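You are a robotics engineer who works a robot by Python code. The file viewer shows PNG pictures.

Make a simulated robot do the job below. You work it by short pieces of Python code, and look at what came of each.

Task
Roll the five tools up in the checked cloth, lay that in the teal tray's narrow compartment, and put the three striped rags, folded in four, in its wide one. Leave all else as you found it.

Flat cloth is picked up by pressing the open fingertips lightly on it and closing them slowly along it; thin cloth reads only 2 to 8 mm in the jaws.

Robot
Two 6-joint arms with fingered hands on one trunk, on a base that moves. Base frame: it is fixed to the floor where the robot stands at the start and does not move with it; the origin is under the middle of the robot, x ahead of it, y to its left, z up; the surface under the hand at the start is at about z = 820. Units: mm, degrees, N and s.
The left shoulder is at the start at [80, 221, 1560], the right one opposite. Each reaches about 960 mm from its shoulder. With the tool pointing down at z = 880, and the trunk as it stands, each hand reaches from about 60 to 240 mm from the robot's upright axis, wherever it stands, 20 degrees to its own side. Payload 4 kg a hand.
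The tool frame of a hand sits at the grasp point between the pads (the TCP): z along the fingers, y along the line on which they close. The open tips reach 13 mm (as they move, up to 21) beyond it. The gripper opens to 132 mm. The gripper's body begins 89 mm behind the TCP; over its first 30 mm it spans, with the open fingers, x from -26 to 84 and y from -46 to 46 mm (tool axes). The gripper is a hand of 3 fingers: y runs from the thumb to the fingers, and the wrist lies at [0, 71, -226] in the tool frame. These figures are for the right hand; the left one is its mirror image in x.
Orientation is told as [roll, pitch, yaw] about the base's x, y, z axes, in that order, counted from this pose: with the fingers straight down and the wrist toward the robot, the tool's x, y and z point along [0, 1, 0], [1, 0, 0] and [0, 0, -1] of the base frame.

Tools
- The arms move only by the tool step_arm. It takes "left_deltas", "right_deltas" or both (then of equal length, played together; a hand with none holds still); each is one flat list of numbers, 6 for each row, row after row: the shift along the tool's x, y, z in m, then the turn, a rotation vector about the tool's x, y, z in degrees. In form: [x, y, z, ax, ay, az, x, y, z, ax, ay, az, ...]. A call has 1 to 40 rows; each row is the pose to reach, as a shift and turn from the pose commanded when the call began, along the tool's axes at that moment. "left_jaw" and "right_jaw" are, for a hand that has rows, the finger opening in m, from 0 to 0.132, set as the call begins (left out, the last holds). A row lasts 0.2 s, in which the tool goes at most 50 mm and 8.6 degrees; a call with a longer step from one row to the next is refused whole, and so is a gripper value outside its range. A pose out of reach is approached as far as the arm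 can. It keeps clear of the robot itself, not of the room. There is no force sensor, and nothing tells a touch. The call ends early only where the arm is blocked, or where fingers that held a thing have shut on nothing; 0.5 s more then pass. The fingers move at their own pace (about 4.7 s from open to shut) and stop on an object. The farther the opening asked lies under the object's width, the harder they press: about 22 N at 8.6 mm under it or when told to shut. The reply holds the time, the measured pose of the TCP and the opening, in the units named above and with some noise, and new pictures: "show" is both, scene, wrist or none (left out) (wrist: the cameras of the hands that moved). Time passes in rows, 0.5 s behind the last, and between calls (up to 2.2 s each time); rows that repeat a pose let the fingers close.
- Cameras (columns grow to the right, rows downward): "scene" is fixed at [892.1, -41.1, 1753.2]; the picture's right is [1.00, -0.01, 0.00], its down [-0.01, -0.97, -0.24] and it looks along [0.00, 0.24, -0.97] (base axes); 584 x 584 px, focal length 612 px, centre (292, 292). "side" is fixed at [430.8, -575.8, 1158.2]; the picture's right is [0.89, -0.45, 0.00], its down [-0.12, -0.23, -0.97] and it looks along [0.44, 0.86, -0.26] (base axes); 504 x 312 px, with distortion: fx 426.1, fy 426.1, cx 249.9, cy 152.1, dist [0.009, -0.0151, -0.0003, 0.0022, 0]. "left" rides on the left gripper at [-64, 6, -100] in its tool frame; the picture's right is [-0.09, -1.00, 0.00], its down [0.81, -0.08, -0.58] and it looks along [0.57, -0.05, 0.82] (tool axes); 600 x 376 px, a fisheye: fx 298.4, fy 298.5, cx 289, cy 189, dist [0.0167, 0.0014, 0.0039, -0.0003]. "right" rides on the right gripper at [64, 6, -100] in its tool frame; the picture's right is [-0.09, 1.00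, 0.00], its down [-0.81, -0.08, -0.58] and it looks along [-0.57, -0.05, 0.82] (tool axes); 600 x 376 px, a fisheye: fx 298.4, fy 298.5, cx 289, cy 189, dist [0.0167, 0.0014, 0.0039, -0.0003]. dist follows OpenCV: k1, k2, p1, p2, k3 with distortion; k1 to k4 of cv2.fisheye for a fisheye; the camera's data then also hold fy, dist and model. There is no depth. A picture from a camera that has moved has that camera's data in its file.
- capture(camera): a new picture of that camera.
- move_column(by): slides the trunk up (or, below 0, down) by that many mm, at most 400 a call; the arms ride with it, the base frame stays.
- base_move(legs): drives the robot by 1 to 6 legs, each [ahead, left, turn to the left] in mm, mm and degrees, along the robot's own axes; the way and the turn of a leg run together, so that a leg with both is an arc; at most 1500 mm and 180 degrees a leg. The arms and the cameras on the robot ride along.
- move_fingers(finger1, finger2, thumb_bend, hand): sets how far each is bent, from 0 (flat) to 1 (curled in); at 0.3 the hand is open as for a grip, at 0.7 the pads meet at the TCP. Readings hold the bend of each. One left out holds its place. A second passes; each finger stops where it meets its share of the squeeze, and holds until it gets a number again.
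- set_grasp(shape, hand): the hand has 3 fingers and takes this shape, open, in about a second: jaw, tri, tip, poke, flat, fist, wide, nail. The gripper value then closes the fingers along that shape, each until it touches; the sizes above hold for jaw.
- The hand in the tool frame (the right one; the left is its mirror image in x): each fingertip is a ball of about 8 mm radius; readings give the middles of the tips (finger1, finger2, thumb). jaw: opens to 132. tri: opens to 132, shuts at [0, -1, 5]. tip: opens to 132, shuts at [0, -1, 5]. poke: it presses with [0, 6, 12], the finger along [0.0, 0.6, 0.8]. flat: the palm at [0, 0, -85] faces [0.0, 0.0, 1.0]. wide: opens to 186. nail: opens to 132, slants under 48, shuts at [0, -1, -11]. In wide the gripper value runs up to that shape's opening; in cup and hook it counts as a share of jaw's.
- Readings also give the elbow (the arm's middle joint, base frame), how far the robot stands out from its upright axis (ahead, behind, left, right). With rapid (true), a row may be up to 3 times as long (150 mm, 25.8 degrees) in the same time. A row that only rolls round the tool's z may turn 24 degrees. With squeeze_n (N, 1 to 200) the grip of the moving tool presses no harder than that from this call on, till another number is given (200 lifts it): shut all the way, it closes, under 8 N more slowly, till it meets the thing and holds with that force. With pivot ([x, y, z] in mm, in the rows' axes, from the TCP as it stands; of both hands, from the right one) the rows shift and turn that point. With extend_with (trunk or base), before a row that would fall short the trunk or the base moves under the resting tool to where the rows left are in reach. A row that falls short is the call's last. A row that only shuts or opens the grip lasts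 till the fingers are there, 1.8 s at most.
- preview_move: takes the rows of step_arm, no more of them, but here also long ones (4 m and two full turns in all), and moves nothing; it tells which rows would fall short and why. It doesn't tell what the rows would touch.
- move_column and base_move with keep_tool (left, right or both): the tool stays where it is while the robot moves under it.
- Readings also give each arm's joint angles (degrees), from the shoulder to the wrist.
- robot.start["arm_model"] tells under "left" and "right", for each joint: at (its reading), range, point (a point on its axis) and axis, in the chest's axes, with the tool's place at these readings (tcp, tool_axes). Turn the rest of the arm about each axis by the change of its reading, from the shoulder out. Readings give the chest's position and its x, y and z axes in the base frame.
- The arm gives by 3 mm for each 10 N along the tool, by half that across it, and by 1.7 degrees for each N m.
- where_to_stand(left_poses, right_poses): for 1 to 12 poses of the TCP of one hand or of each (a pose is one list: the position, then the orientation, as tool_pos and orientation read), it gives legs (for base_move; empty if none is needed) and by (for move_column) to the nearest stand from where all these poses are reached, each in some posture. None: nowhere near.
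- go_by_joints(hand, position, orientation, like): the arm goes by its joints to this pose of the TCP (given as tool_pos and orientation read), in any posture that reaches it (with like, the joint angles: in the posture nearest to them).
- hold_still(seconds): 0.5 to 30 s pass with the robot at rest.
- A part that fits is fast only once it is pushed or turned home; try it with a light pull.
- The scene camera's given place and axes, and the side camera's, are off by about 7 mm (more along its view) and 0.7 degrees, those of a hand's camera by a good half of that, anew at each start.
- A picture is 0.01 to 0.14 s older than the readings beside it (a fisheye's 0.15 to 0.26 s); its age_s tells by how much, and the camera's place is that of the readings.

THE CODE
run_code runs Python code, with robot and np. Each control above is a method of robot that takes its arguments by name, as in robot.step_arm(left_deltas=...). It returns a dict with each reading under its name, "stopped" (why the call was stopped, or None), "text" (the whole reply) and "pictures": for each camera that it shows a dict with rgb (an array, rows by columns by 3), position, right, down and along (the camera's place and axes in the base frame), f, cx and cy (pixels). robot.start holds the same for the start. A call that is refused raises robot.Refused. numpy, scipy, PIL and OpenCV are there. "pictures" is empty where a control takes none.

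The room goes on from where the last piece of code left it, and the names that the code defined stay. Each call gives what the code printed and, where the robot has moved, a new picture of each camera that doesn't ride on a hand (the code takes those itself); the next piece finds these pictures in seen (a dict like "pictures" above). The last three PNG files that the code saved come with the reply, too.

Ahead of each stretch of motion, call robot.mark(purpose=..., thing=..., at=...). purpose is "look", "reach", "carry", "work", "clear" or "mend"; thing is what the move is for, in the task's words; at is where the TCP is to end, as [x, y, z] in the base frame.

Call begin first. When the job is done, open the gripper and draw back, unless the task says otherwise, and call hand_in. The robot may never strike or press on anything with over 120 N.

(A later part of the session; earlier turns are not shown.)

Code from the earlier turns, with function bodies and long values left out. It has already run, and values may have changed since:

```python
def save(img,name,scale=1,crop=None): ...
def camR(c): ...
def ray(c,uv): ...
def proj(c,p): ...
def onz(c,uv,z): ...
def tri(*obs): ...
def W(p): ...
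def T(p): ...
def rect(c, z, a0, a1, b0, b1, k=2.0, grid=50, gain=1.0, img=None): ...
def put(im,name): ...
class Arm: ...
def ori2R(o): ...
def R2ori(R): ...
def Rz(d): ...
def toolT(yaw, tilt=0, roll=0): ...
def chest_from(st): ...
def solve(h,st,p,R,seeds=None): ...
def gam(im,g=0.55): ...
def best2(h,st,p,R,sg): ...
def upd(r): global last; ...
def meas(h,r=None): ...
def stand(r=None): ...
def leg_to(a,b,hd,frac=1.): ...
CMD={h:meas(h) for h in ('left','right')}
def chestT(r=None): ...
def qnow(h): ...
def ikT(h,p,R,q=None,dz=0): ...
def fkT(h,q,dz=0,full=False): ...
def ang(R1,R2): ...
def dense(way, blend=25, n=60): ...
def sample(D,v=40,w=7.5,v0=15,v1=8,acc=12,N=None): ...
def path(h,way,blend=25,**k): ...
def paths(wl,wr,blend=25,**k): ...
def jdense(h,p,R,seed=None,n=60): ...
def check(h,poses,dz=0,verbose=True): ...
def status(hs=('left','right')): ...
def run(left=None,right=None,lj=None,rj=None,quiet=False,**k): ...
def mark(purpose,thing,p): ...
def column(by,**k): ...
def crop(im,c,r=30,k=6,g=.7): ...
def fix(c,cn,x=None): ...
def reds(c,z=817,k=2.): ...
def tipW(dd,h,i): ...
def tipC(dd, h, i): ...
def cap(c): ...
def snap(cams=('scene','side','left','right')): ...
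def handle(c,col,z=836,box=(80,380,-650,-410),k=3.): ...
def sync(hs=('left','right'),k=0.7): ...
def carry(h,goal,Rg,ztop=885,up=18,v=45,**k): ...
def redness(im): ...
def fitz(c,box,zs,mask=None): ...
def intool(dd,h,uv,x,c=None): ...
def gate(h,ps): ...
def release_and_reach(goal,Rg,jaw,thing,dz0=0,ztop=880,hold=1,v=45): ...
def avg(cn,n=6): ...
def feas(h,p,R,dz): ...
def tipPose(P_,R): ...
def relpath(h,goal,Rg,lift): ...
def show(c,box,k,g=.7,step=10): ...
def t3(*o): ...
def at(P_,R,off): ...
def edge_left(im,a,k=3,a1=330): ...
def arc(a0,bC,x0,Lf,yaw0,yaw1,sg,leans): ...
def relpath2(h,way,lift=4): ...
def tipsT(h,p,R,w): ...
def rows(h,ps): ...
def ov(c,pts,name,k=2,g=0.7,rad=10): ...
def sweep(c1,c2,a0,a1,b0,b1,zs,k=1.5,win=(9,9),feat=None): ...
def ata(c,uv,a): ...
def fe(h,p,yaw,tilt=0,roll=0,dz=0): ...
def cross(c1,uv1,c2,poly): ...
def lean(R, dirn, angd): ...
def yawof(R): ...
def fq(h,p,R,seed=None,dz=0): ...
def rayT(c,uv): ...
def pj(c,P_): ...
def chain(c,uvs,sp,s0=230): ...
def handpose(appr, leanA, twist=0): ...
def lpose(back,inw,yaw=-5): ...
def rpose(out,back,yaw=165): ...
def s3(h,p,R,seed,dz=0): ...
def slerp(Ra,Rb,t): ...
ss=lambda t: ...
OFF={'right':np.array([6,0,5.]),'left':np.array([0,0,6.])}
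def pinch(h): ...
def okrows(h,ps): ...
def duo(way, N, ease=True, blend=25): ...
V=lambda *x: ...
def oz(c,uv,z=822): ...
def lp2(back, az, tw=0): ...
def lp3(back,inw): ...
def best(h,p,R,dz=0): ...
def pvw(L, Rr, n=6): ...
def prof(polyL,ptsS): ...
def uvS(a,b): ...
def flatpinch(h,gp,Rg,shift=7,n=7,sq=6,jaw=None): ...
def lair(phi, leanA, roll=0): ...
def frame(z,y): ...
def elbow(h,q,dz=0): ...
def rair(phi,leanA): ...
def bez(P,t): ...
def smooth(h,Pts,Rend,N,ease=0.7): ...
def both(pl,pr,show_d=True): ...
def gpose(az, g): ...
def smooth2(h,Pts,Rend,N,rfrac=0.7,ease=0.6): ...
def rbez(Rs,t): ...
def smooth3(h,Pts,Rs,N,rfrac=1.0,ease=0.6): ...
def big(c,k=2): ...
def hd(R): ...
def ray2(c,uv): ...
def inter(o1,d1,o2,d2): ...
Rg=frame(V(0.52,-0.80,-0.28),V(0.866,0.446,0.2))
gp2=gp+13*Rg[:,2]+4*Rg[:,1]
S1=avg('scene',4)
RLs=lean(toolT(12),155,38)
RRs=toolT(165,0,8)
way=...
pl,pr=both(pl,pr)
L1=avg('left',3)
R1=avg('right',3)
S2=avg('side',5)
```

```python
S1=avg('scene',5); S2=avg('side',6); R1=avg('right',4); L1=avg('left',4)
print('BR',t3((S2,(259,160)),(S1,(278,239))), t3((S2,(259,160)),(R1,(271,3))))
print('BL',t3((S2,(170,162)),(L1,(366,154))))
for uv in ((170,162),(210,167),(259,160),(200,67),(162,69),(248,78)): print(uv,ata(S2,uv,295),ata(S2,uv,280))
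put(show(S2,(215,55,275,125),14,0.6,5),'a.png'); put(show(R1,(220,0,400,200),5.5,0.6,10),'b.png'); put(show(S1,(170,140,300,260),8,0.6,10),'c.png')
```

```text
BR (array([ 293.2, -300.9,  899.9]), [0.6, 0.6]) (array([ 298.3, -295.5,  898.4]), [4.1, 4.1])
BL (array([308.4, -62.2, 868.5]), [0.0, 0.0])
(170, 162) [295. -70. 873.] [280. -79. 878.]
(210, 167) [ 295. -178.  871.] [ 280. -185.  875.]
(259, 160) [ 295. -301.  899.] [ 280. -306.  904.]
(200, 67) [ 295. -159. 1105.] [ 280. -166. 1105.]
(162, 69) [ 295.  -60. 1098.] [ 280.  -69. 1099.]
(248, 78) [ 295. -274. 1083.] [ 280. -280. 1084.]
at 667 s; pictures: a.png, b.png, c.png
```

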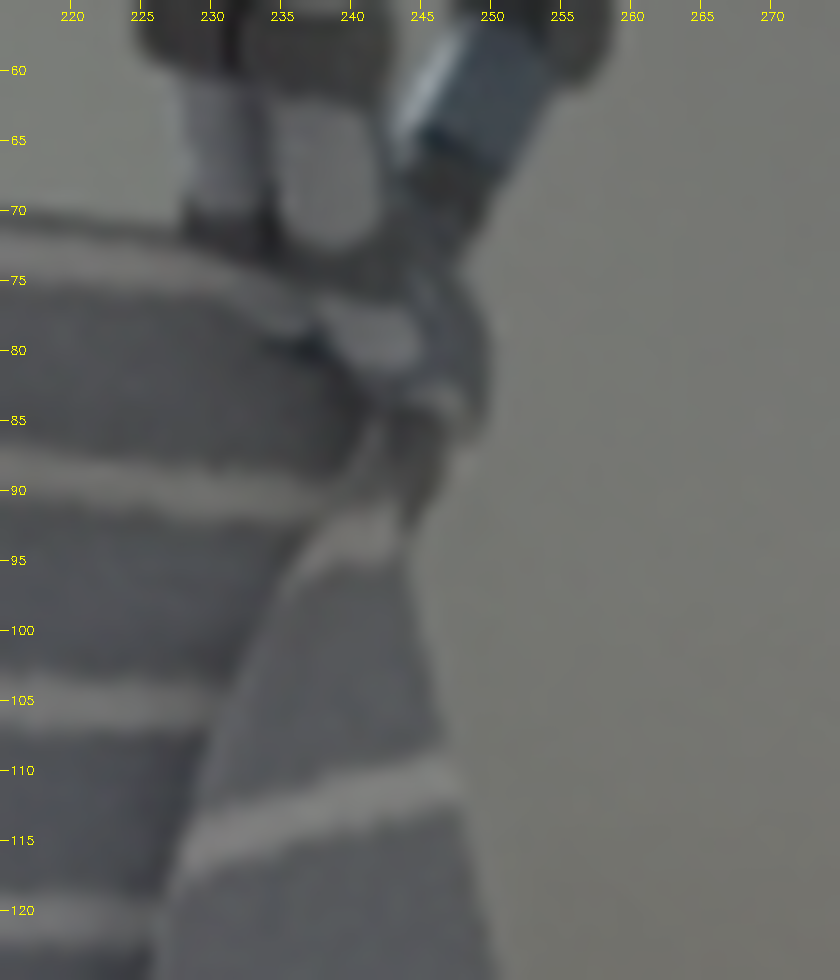

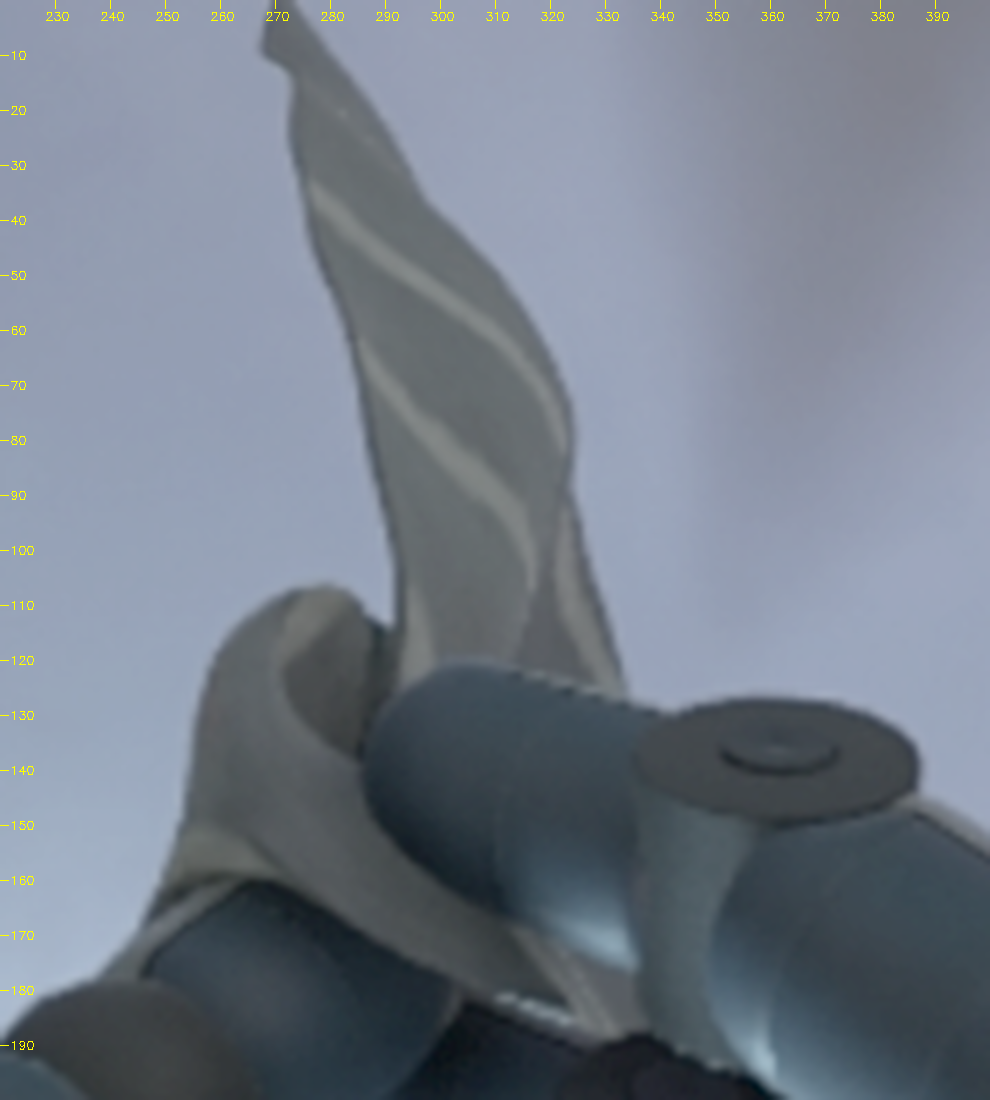

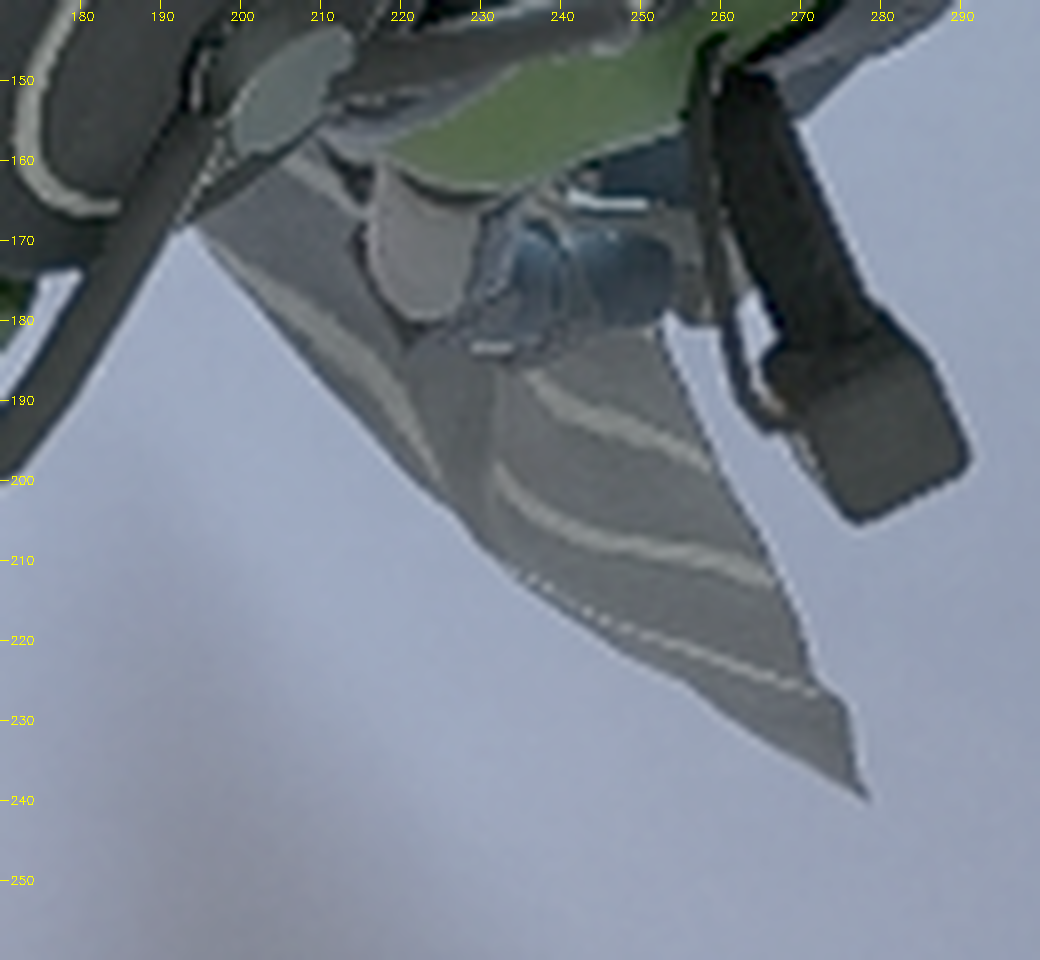

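```python
RLg=lean(toolT(7),165,27); RRg=toolT(166,0,1)
RL0=CMD['left'][1]; RR0=CMD['right'][1]
way=[(V(288,-262,1036),RR0,V(288,-66,1036),RL0),(V(195,-261,972),slerp(RR0,RRg,0.4),V(195,-64,972),slerp(RL0,RLg,0.3)),(V(115,-261,915),slerp(RR0,RRg,0.7),V(115,-63,915),slerp(RL0,RLg,0.65)),(V(42,-261,846),RRg,V(44,-63,848),RLg)]
pl,pr=duo(way,21,blend=35)
pl,pr=both(pl,pr)
mark('work','grey striped rag',V(42,-261,850))
r=run(left=pl,right=pr)
L1=avg('left',3); R1=avg('right',3); S2=avg('side',4); S1=avg('scene',3)
ov(R1,[],'a.png'); ov(L1,[],'b.png'); put(show(S2,(40,130,280,260),4.8,0.6,20),'c.png')
```

```text
(np.float64(21.9), np.float64(1.1)) (np.float64(22.0), np.float64(0.5))
left rows 21 min margin 11 err 0.0 q end [-41. -11.  88.  18. -79.  45.] elbow min 88 j6 -104..-79
right rows 21 min margin 8 err 0.0 q end [ -10.  -22.   95.  -20.  -36. -149.] elbow min 95 j6 -70..-36
21 (np.float64(21.9), np.float64(1.1)) (np.float64(22.0), np.float64(0.5))
left rows 21 min margin 11 err 0.0 q end [-41. -11.  88.  18. -79.  45.] elbow min 88 j6 -104..-79
right rows 21 min margin 8 err 0.0 q end [ -10.  -22.   95.  -20.  -36. -149.] elbow min 95 j6 -70..-36
[196, 196, 196, 196, 196, 196, 197, 197, 197, 197, 197, 198, 198, 198, 198, 198, 198, 198, 198, 198, 198]
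every row is in reach
left pos [ 41.8 -64.2 854.6] err [ 0.4 -1.9  1.3] ang err 0.3 w 0.0 tips [[-12.4, 4.2, 7.5], [11.9, 2.0, 5.4], [-0.5, -7.5, 4.9]] q [-41. -11.  88.  18. -79.  46.]
right pos [  42.9 -253.9  851.1] err [-0.5  1.4 -0. ] ang err 0.5 w 0.0 tips [[12.6, 7.3, 7.0], [-12.7, 0.2, 6.4], [1.0, -4.0, 5.0]] q [ -10.  -23.   95.  -20.  -35. -148.]
t 671.7 stopped None chest z 1576.2
wall 18
at 672 s; pictures: scene, side, a.png, b.png, c.png
```

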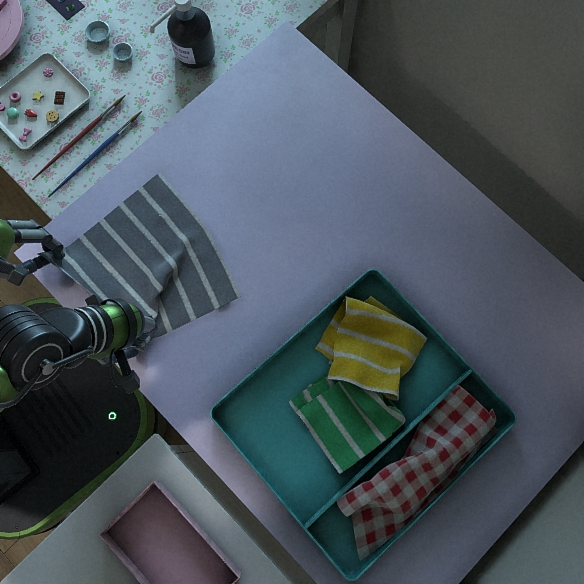

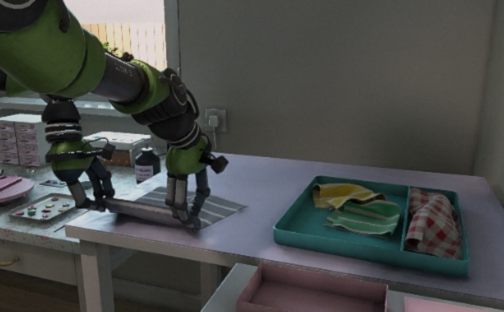

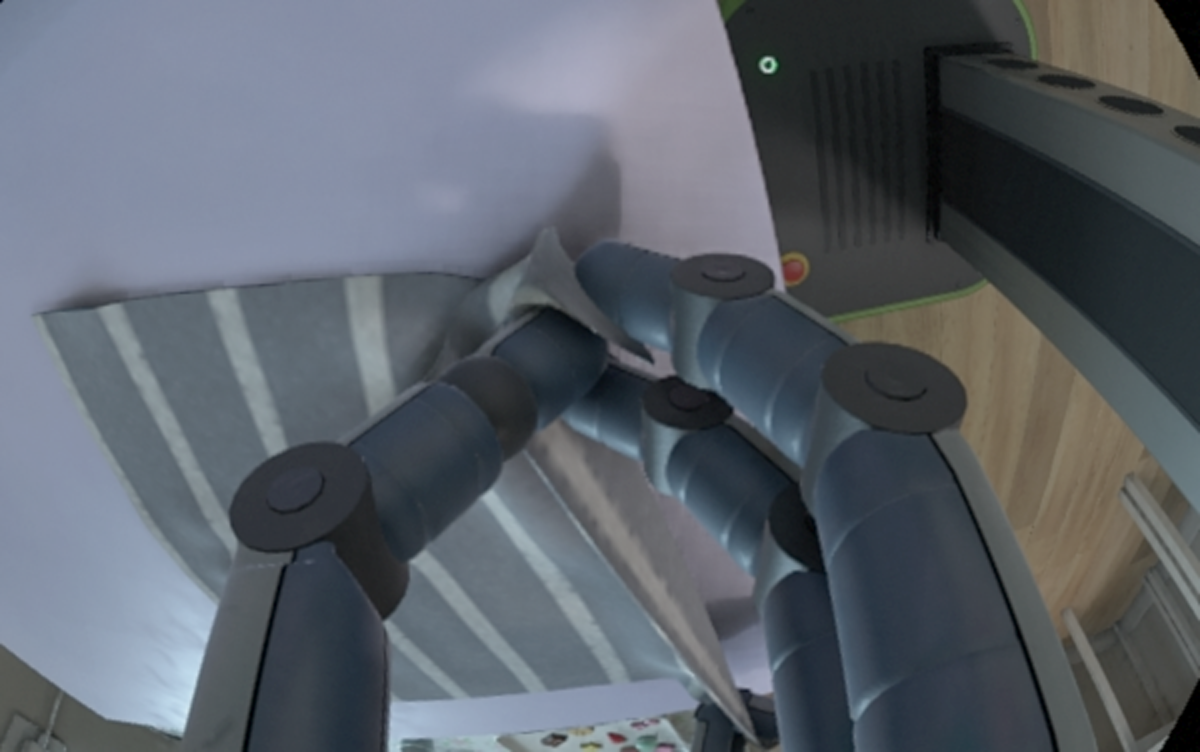

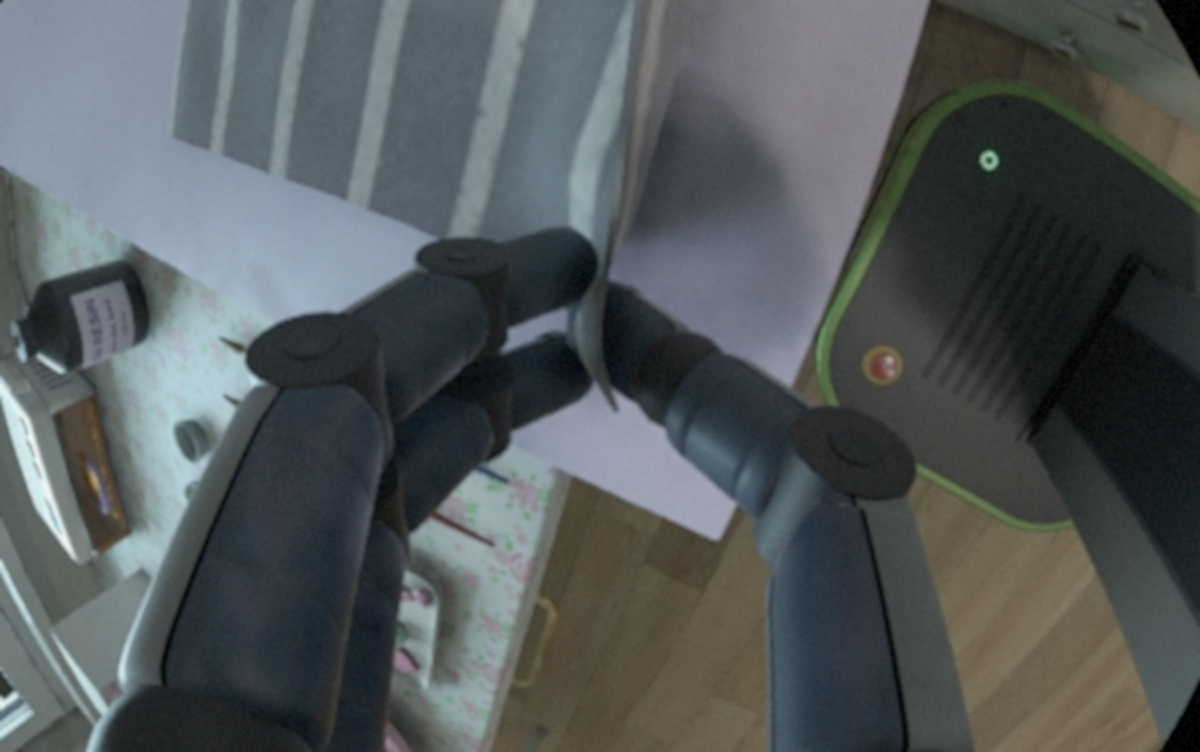

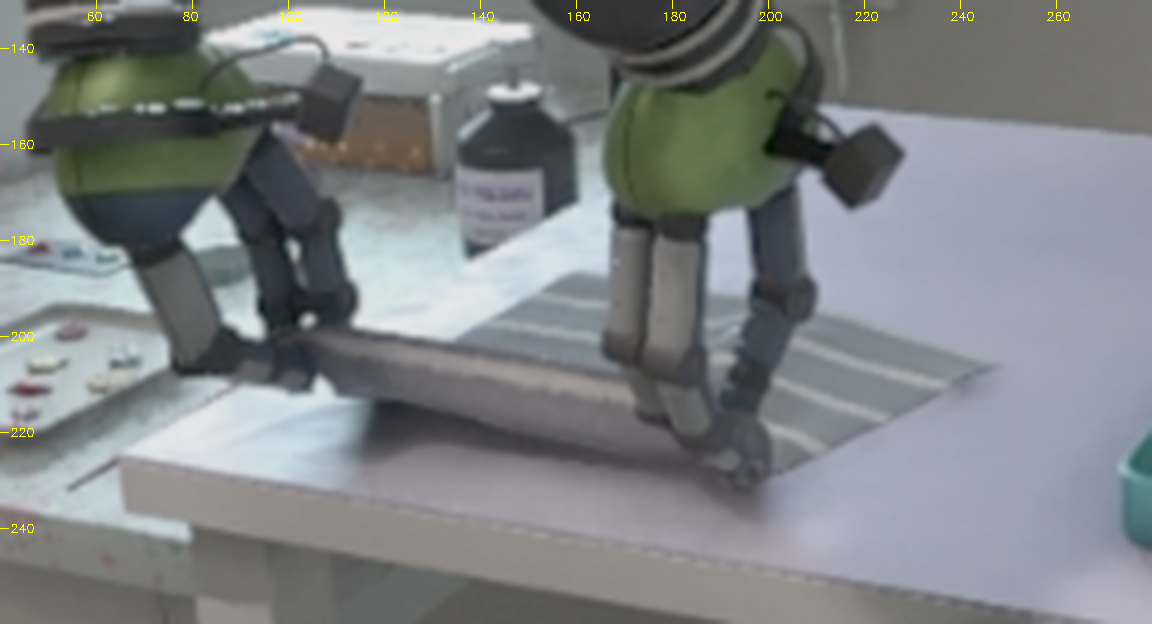

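```python
S1=avg('scene',6); S2=avg('side',6); R1=avg('right',4)
put(rect(S1,823,0,290,-330,-20,3.6,20,1.3),'a.png'); put(show(S2,(165,190,235,240),14,0.6,5),'b.png'); put(show(R1,(190,90,380,260),6,0.6,10),'c.png')
```

```text
at 672 s; pictures: a.png, b.png, c.png
```

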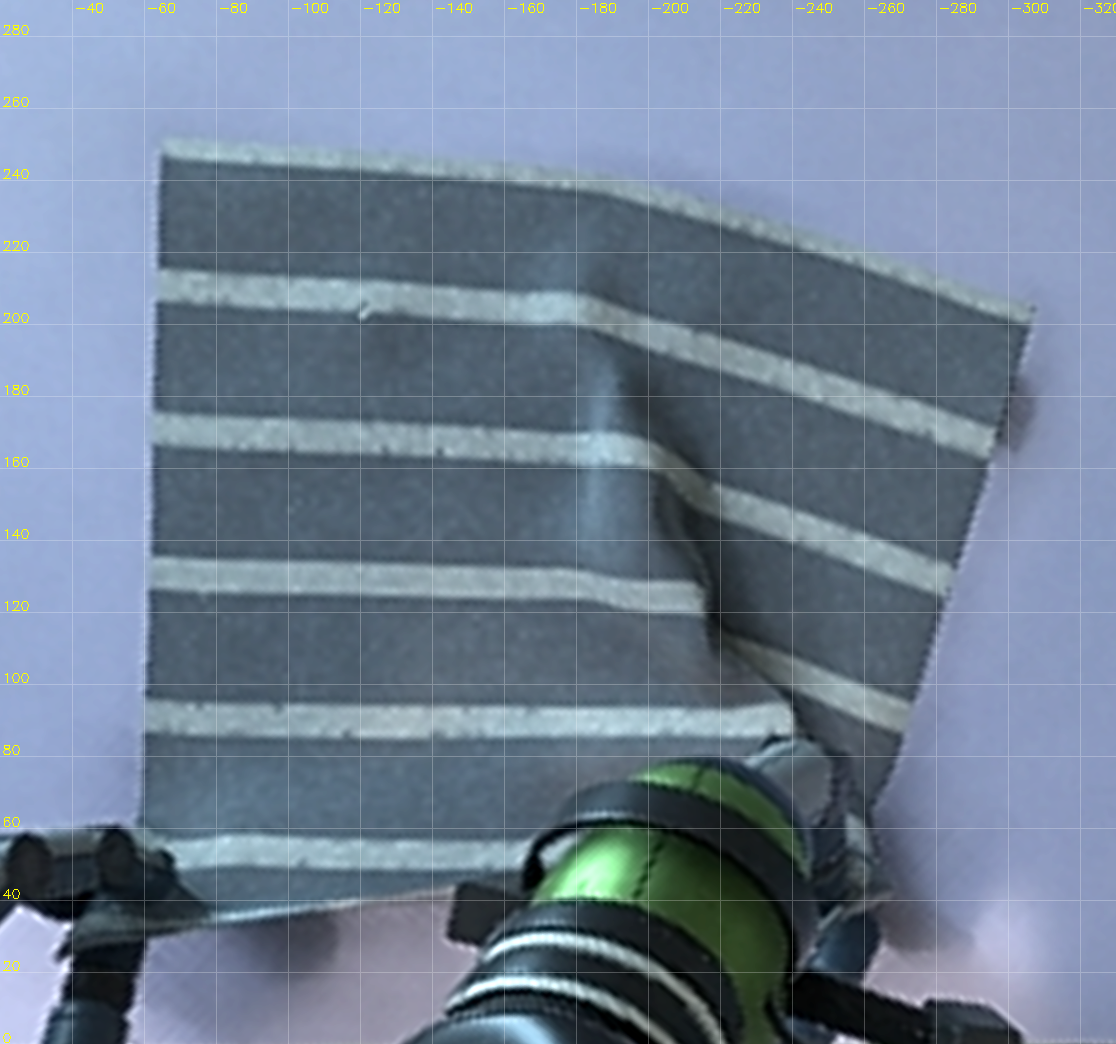

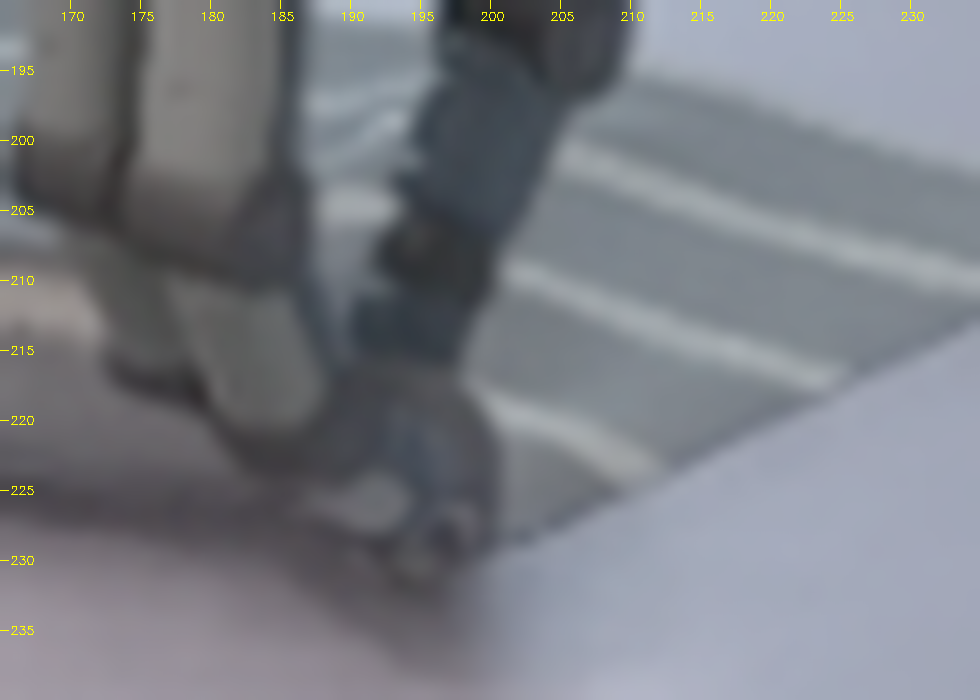

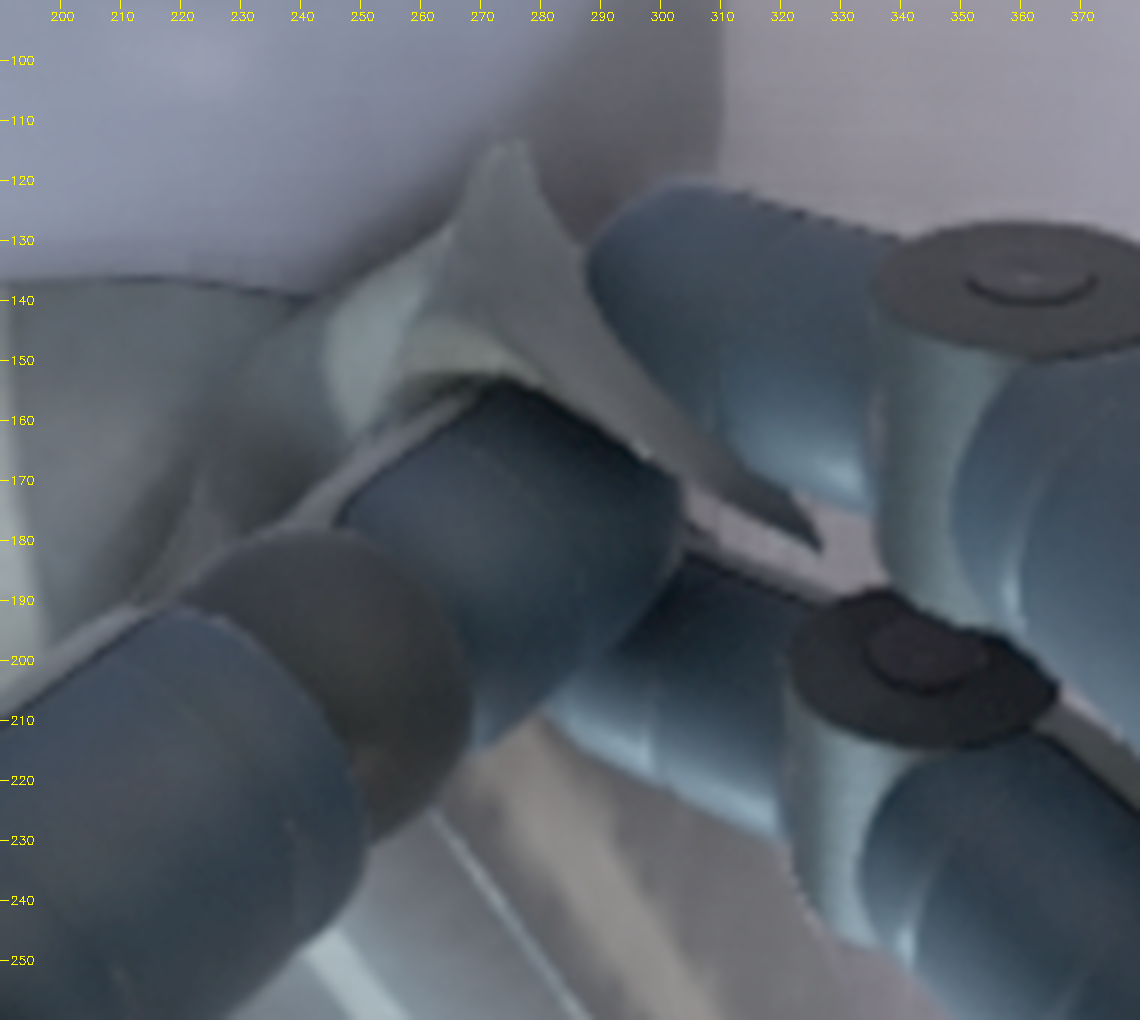

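```python
OFF['left']=V(0,0,5); OFF['right']=V(0,0,5)
pL,RL0=CMD['left']; pR,RR0=CMD['right']
RgL=toolT(-2,0); RgR=toolT(166,0)
pl=[(pL+V(da,0,dz),slerp(RL0,lean(toolT(4),168,16),i/6)) for i,(da,dz) in enumerate(((0,0),(-2,0),(-6,0.5),(-12,2),(-18,5),(-21,11),(-19,19)))]
pr=[(pR+V(da,db,dz),RR0) for da,db,dz in ((0,0,0),(-2,-2,0),(-6,-7,0),(-11,-13,1),(-16,-18,4),(-18,-21,11),(-16,-22,20))]
pl+=sample(dense([pl[-1],(V(50,-68,886),lean(toolT(2),170,9)),(V(130,-82,872),RgL)],20),v=20,w=5,v0=10,v1=6,acc=5)
pr+=sample(dense([pr[-1],(V(50,-273,888),RgR),(V(100,-264,884),RgR)],20),v=15,w=5,v0=10,v1=6,acc=5)
pl,pr=both(pl,pr)
mark('reach','grey striped rag',V(100,-264,833))
r=run(left=pl,right=pr,lj=50,rj=50)
L1=avg('left',3); R1=avg('right',3); S2=avg('side',4); S1=avg('scene',3)
ov(R1,[],'a.png'); ov(L1,[],'b.png'); put(show(S2,(60,150,280,260),5.2,0.6,20),'c.png')
```

```text
15 (np.float64(19.9), np.float64(3.3)) (np.float64(14.1), np.float64(0.4))
left rows 15 min margin 8 err 0.0 q end [ -29.   20.   52.   21. -107.   31.] elbow min 52 j6 -107..-79
right rows 15 min margin 12 err 0.0 q end [  -8.  -15.   96.  -16.  -43. -155.] elbow min 95 j6 -43..-34
[192, 194, 199, 205, 211, 214, 215, 212, 208, 202, 196, 191, 187, 185, 185]
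every row is in reach
left pos [129.5 -82.6 872.8] err [-0.5 -0.6  0.8] ang err 0.2 w 49.8 tips [[-11.8, 33.2, 5.4], [11.7, 33.1, 5.0], [0.6, -34.4, 3.9]] q [ -29.   19.   54.   21. -108.   32.]
right pos [  99.8 -263.2  883.8] err [-0.2  0.8 -0.2] ang err 0.3 w 50.1 tips [[11.4, 33.2, 5.5], [-12.5, 33.1, 4.4], [-0.3, -34.0, 4.4]] q [  -8.  -16.   96.  -16.  -42. -155.]
t 676.1 stopped None chest z 1576.2
wall 11
at 676 s; pictures: scene, side, a.png, b.png, c.png
```

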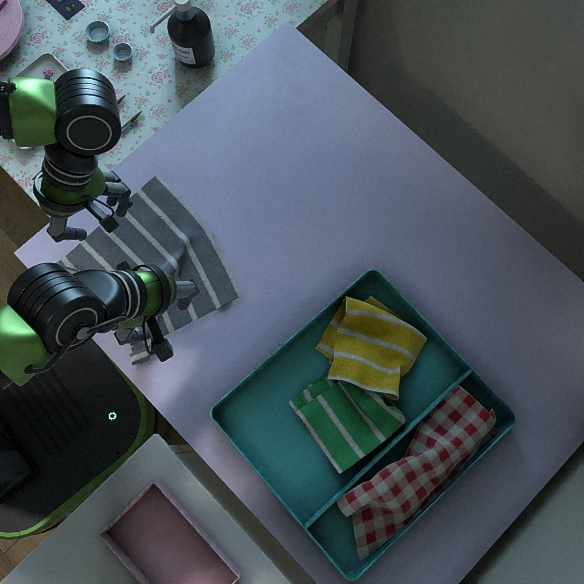

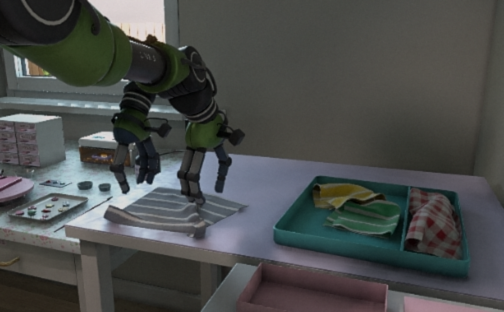

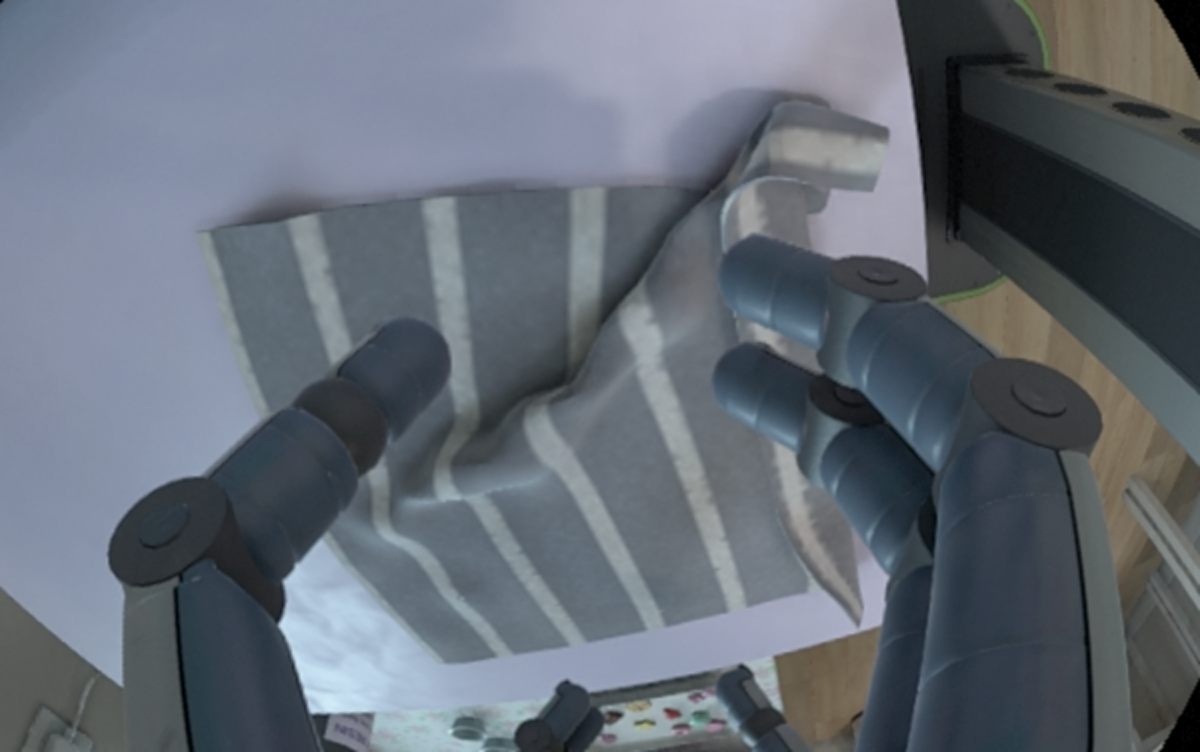

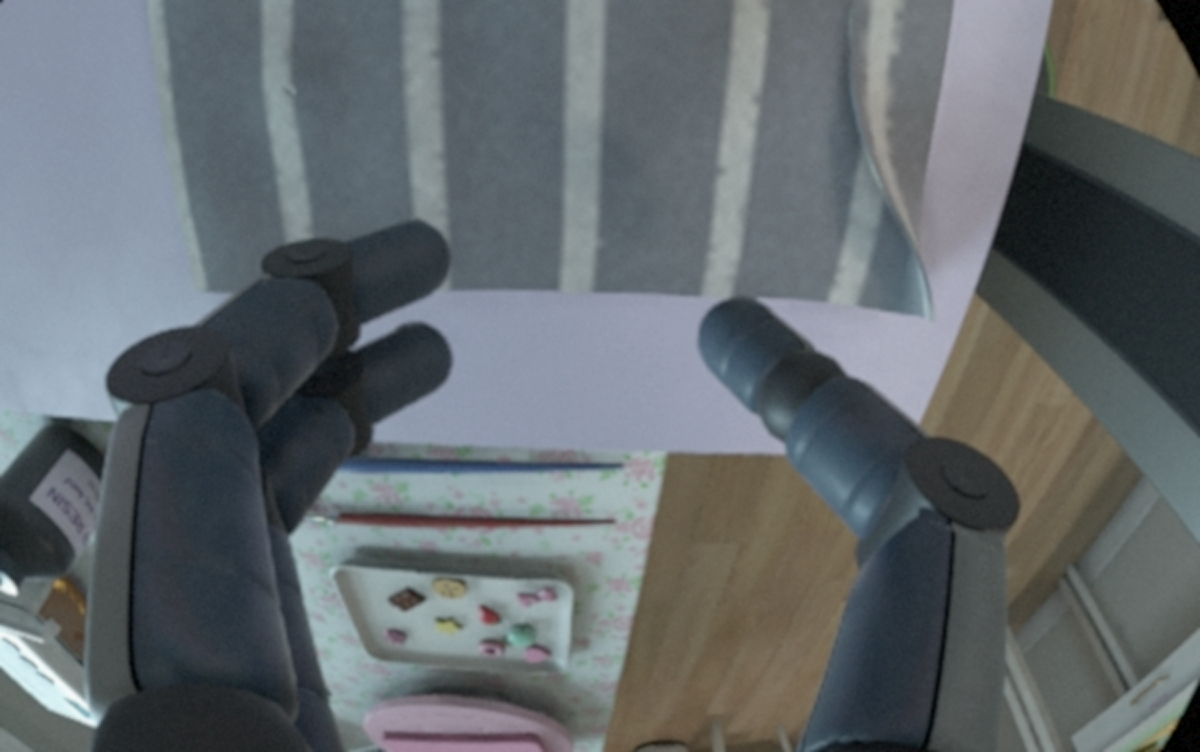

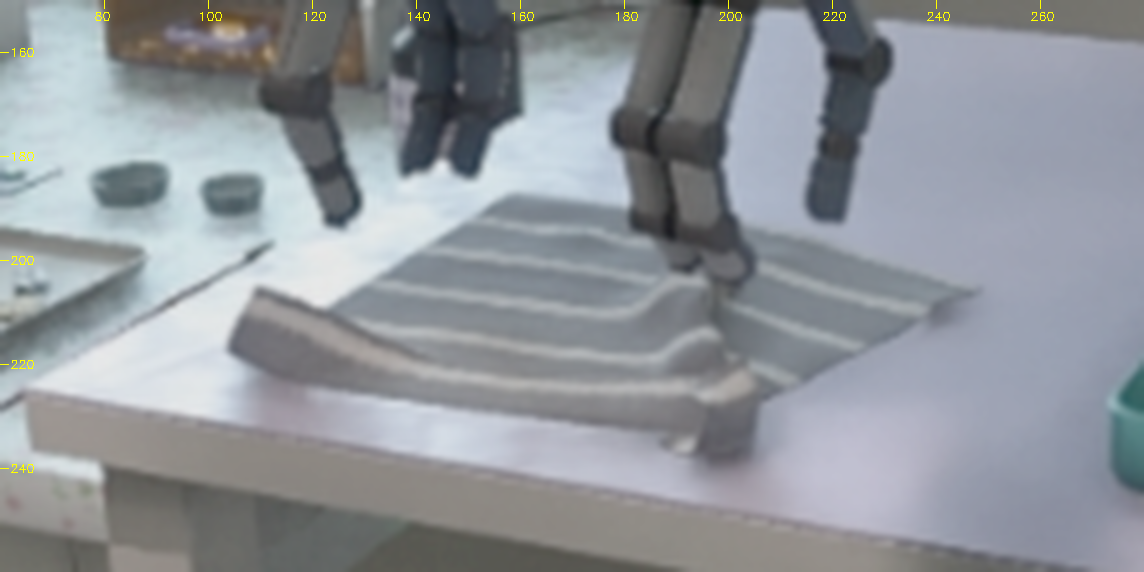

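```python
L1=avg('left',5); R1=avg('right',6); S2=avg('side',8); S1=avg('scene',5)
put(rect(R1,824,0,260,-330,-50,4,20,1.3),'a.png'); put(show(S2,(165,195,235,245),15,0.6,5),'b.png'); put(show(R1,(290,30,460,190),6.5,0.6,10),'c.png')
```

```text
at 676 s; pictures: a.png, b.png, c.png
```

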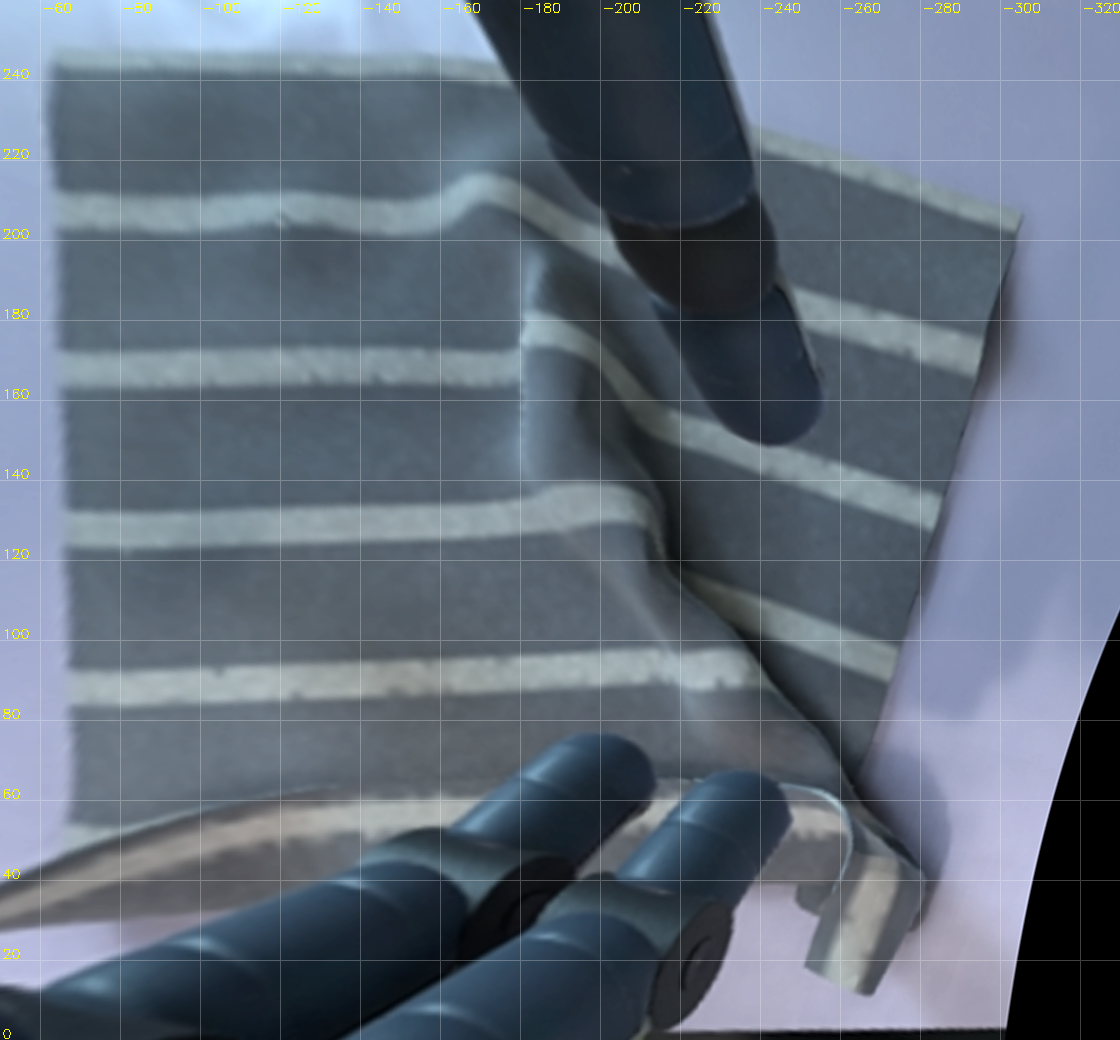

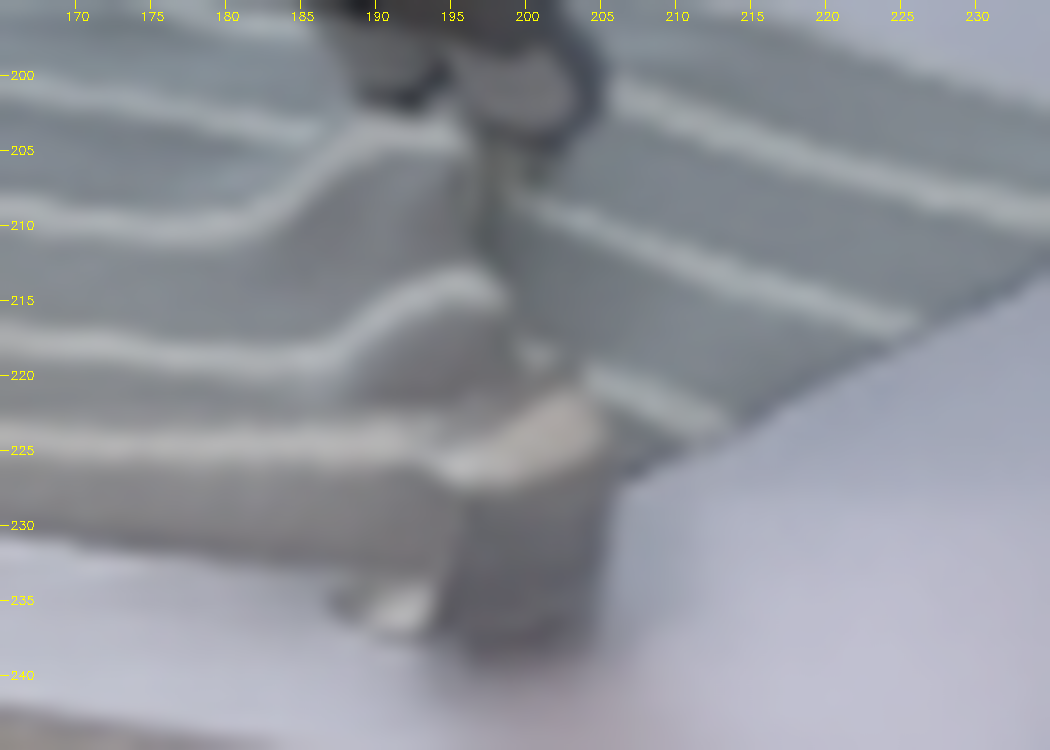

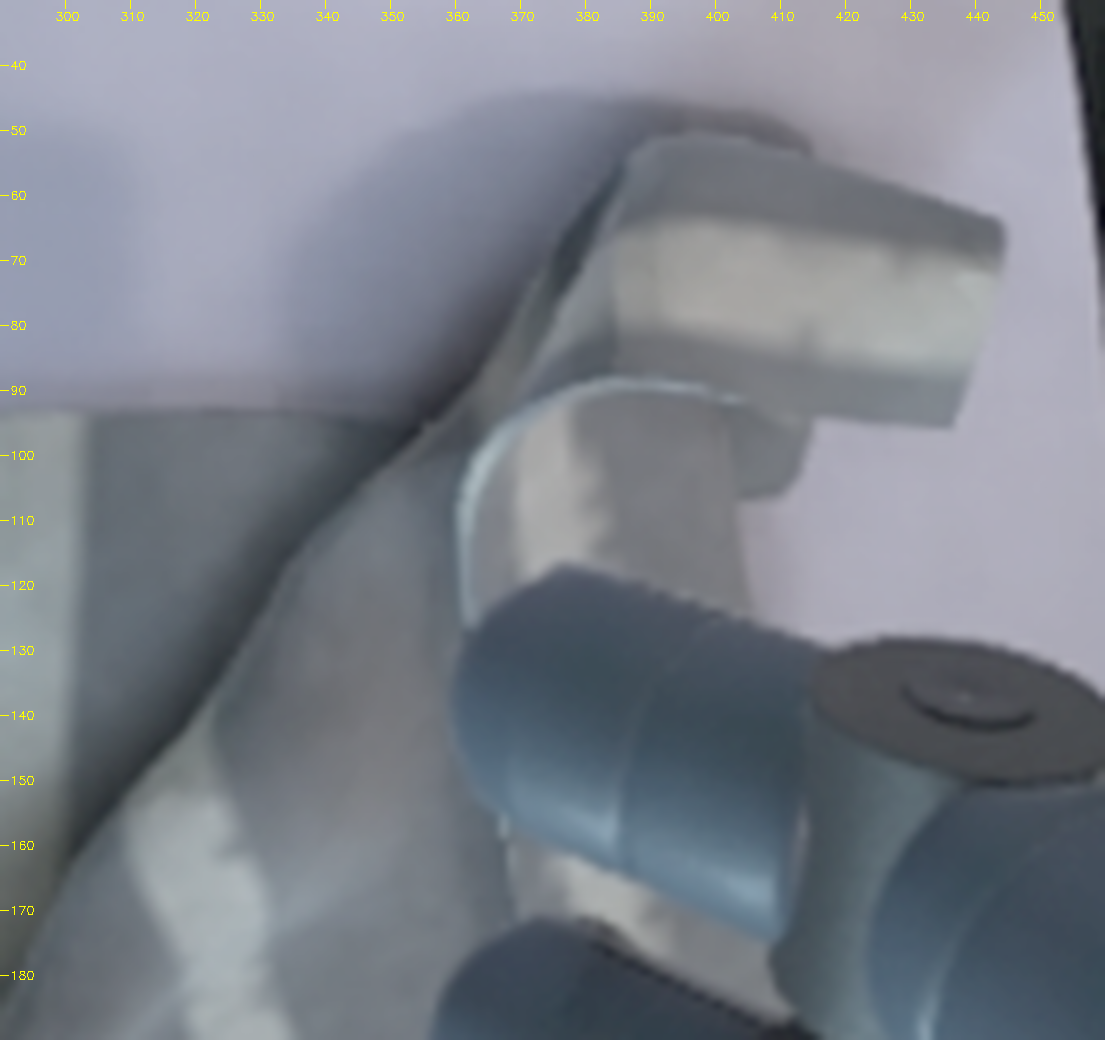

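```python
for nm,a_,b_ in (('stripe end',(442,79),(204,222.5)),('corner',(436,96),(202,220.5)),('c2',(444,65),(205.5,226)),('stripe end alt',(442,79),(196,226)),('stripe start alt',(385,73),(204,222.5)),('under',(410,105),(188,235)),('under2',(414,53),(203,238))):
    print(nm,t3((R1,a_),(S2,b_)))
for uv in ((442,79),(436,96),(444,65),(385,73),(390,52),(362,110),(385,89),(410,105)):
    print(uv,[(z,oz(R1,uv,z)[:2],pj(S2,oz(R1,uv,z)).round(1),pj(S1,oz(R1,uv,z)).round(1)) for z in (825,840,850)])
put(show(S1,(110,320,180,380),15,0.6,5),'a.png')
put(show(S2,(90,195,220,245),8.5,0.6,5),'b.png')
print(T(R1['position']),T(S2['position']),T(S1['position']))
```

```text
stripe end (array([  31. , -279.7,  855.8]), [7.0, 7.0])
corner (array([  35.4, -273.7,  857.2]), [7.2, 7.2])
c2 (array([  27.1, -284.1,  851.2]), [7.1, 7.1])
stripe end alt (array([  25.4, -271.5,  847.9]), [2.1, 2.1])
stripe start alt (array([  50.2, -277.2,  844.1]), [0.1, 0.1])
under (array([  35. , -250.7,  822.9]), [1.4, 1.4])
under2 (array([  29.2, -281.2,  825. ]), [3.2, 3.2])
(442, 79) [(825, array([  14.2, -260.5]), array([186.8, 239.2]), array([126.4, 360.7])), (840, array([  21. , -266.3]), array([191.3, 230.2]), array([129.8, 359. ])), (850, array([  25.5, -270.2]), array([194.2, 224.3]), array([132.1, 357.9]))]
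(436, 96) [(825, array([  19. , -251.5]), array([183.5, 237.3]), array([124.9, 354.2])), (840, array([  25.3, -258.3]), array([188.3, 228.6]), array([128.5, 353.1])), (850, array([  29.5, -262.8]), array([191.5, 222.8]), array([130.9, 352.4]))]
(444, 65) [(825, array([  11.9, -268. ]), array([190. , 240.4]), array([128.5, 365.4])), (840, array([  18.9, -273.1]), array([194.2, 231.3]), array([131.7, 363.3])), (850, array([  23.6, -276.4]), array([197. , 225.2]), array([133.9, 361.8]))]
(385, 73) [(825, array([  45.6, -271.3]), array([200.2, 232.8]), array([147. , 351.3])), (840, array([  49.2, -276. ]), array([203.2, 224.7]), array([148.6, 350.4])), (850, array([  51.6, -279.2]), array([205.3, 219.3]), array([149.7, 349.9]))]
(390, 52) [(825, array([  40.6, -281.4]), array([204.1, 234.8]), array([148.9, 358.4])), (840, array([  44.7, -285.1]), array([206.8, 226.4]), array([150.4, 356.9])), (850, array([  47.5, -287.6]), array([208.6, 220.8]), array([151.4, 355.9]))]
(362, 110) [(825, array([  62. , -254.7]), array([196. , 227.9]), array([148. , 335.9])), (840, array([  64. , -261.1]), array([199.4, 220.5]), array([149.5, 336.4])), (850, array([  65.3, -265.4]), array([201.6, 215.5]), array([150.6, 336.7]))]
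(385, 89) [(825, array([  47.4, -262.8]), array([196.4, 231.7]), array([144.2, 346.4])), (840, array([  50.8, -268.4]), array([199.8, 223.8]), array([146., 346.])), (850, array([  53.1, -272.1]), array([202.1, 218.5]), array([147.3, 345.7]))]
(410, 105) [(825, array([  35.2, -250.2]), array([187.1, 233.5]), array([132.6, 346.1])), (840, array([  39.8, -257. ]), array([191.4, 225.3]), array([135.4, 345.7])), (850, array([  42.9, -261.6]), array([194.3, 219.8]), array([137.3, 345.4]))]
[  81.3 -318.   973. ] [-594.5 -590.9 1158.1] [ 110.1 -518.  1737.8]
at 676 s; pictures: a.png, b.png
```

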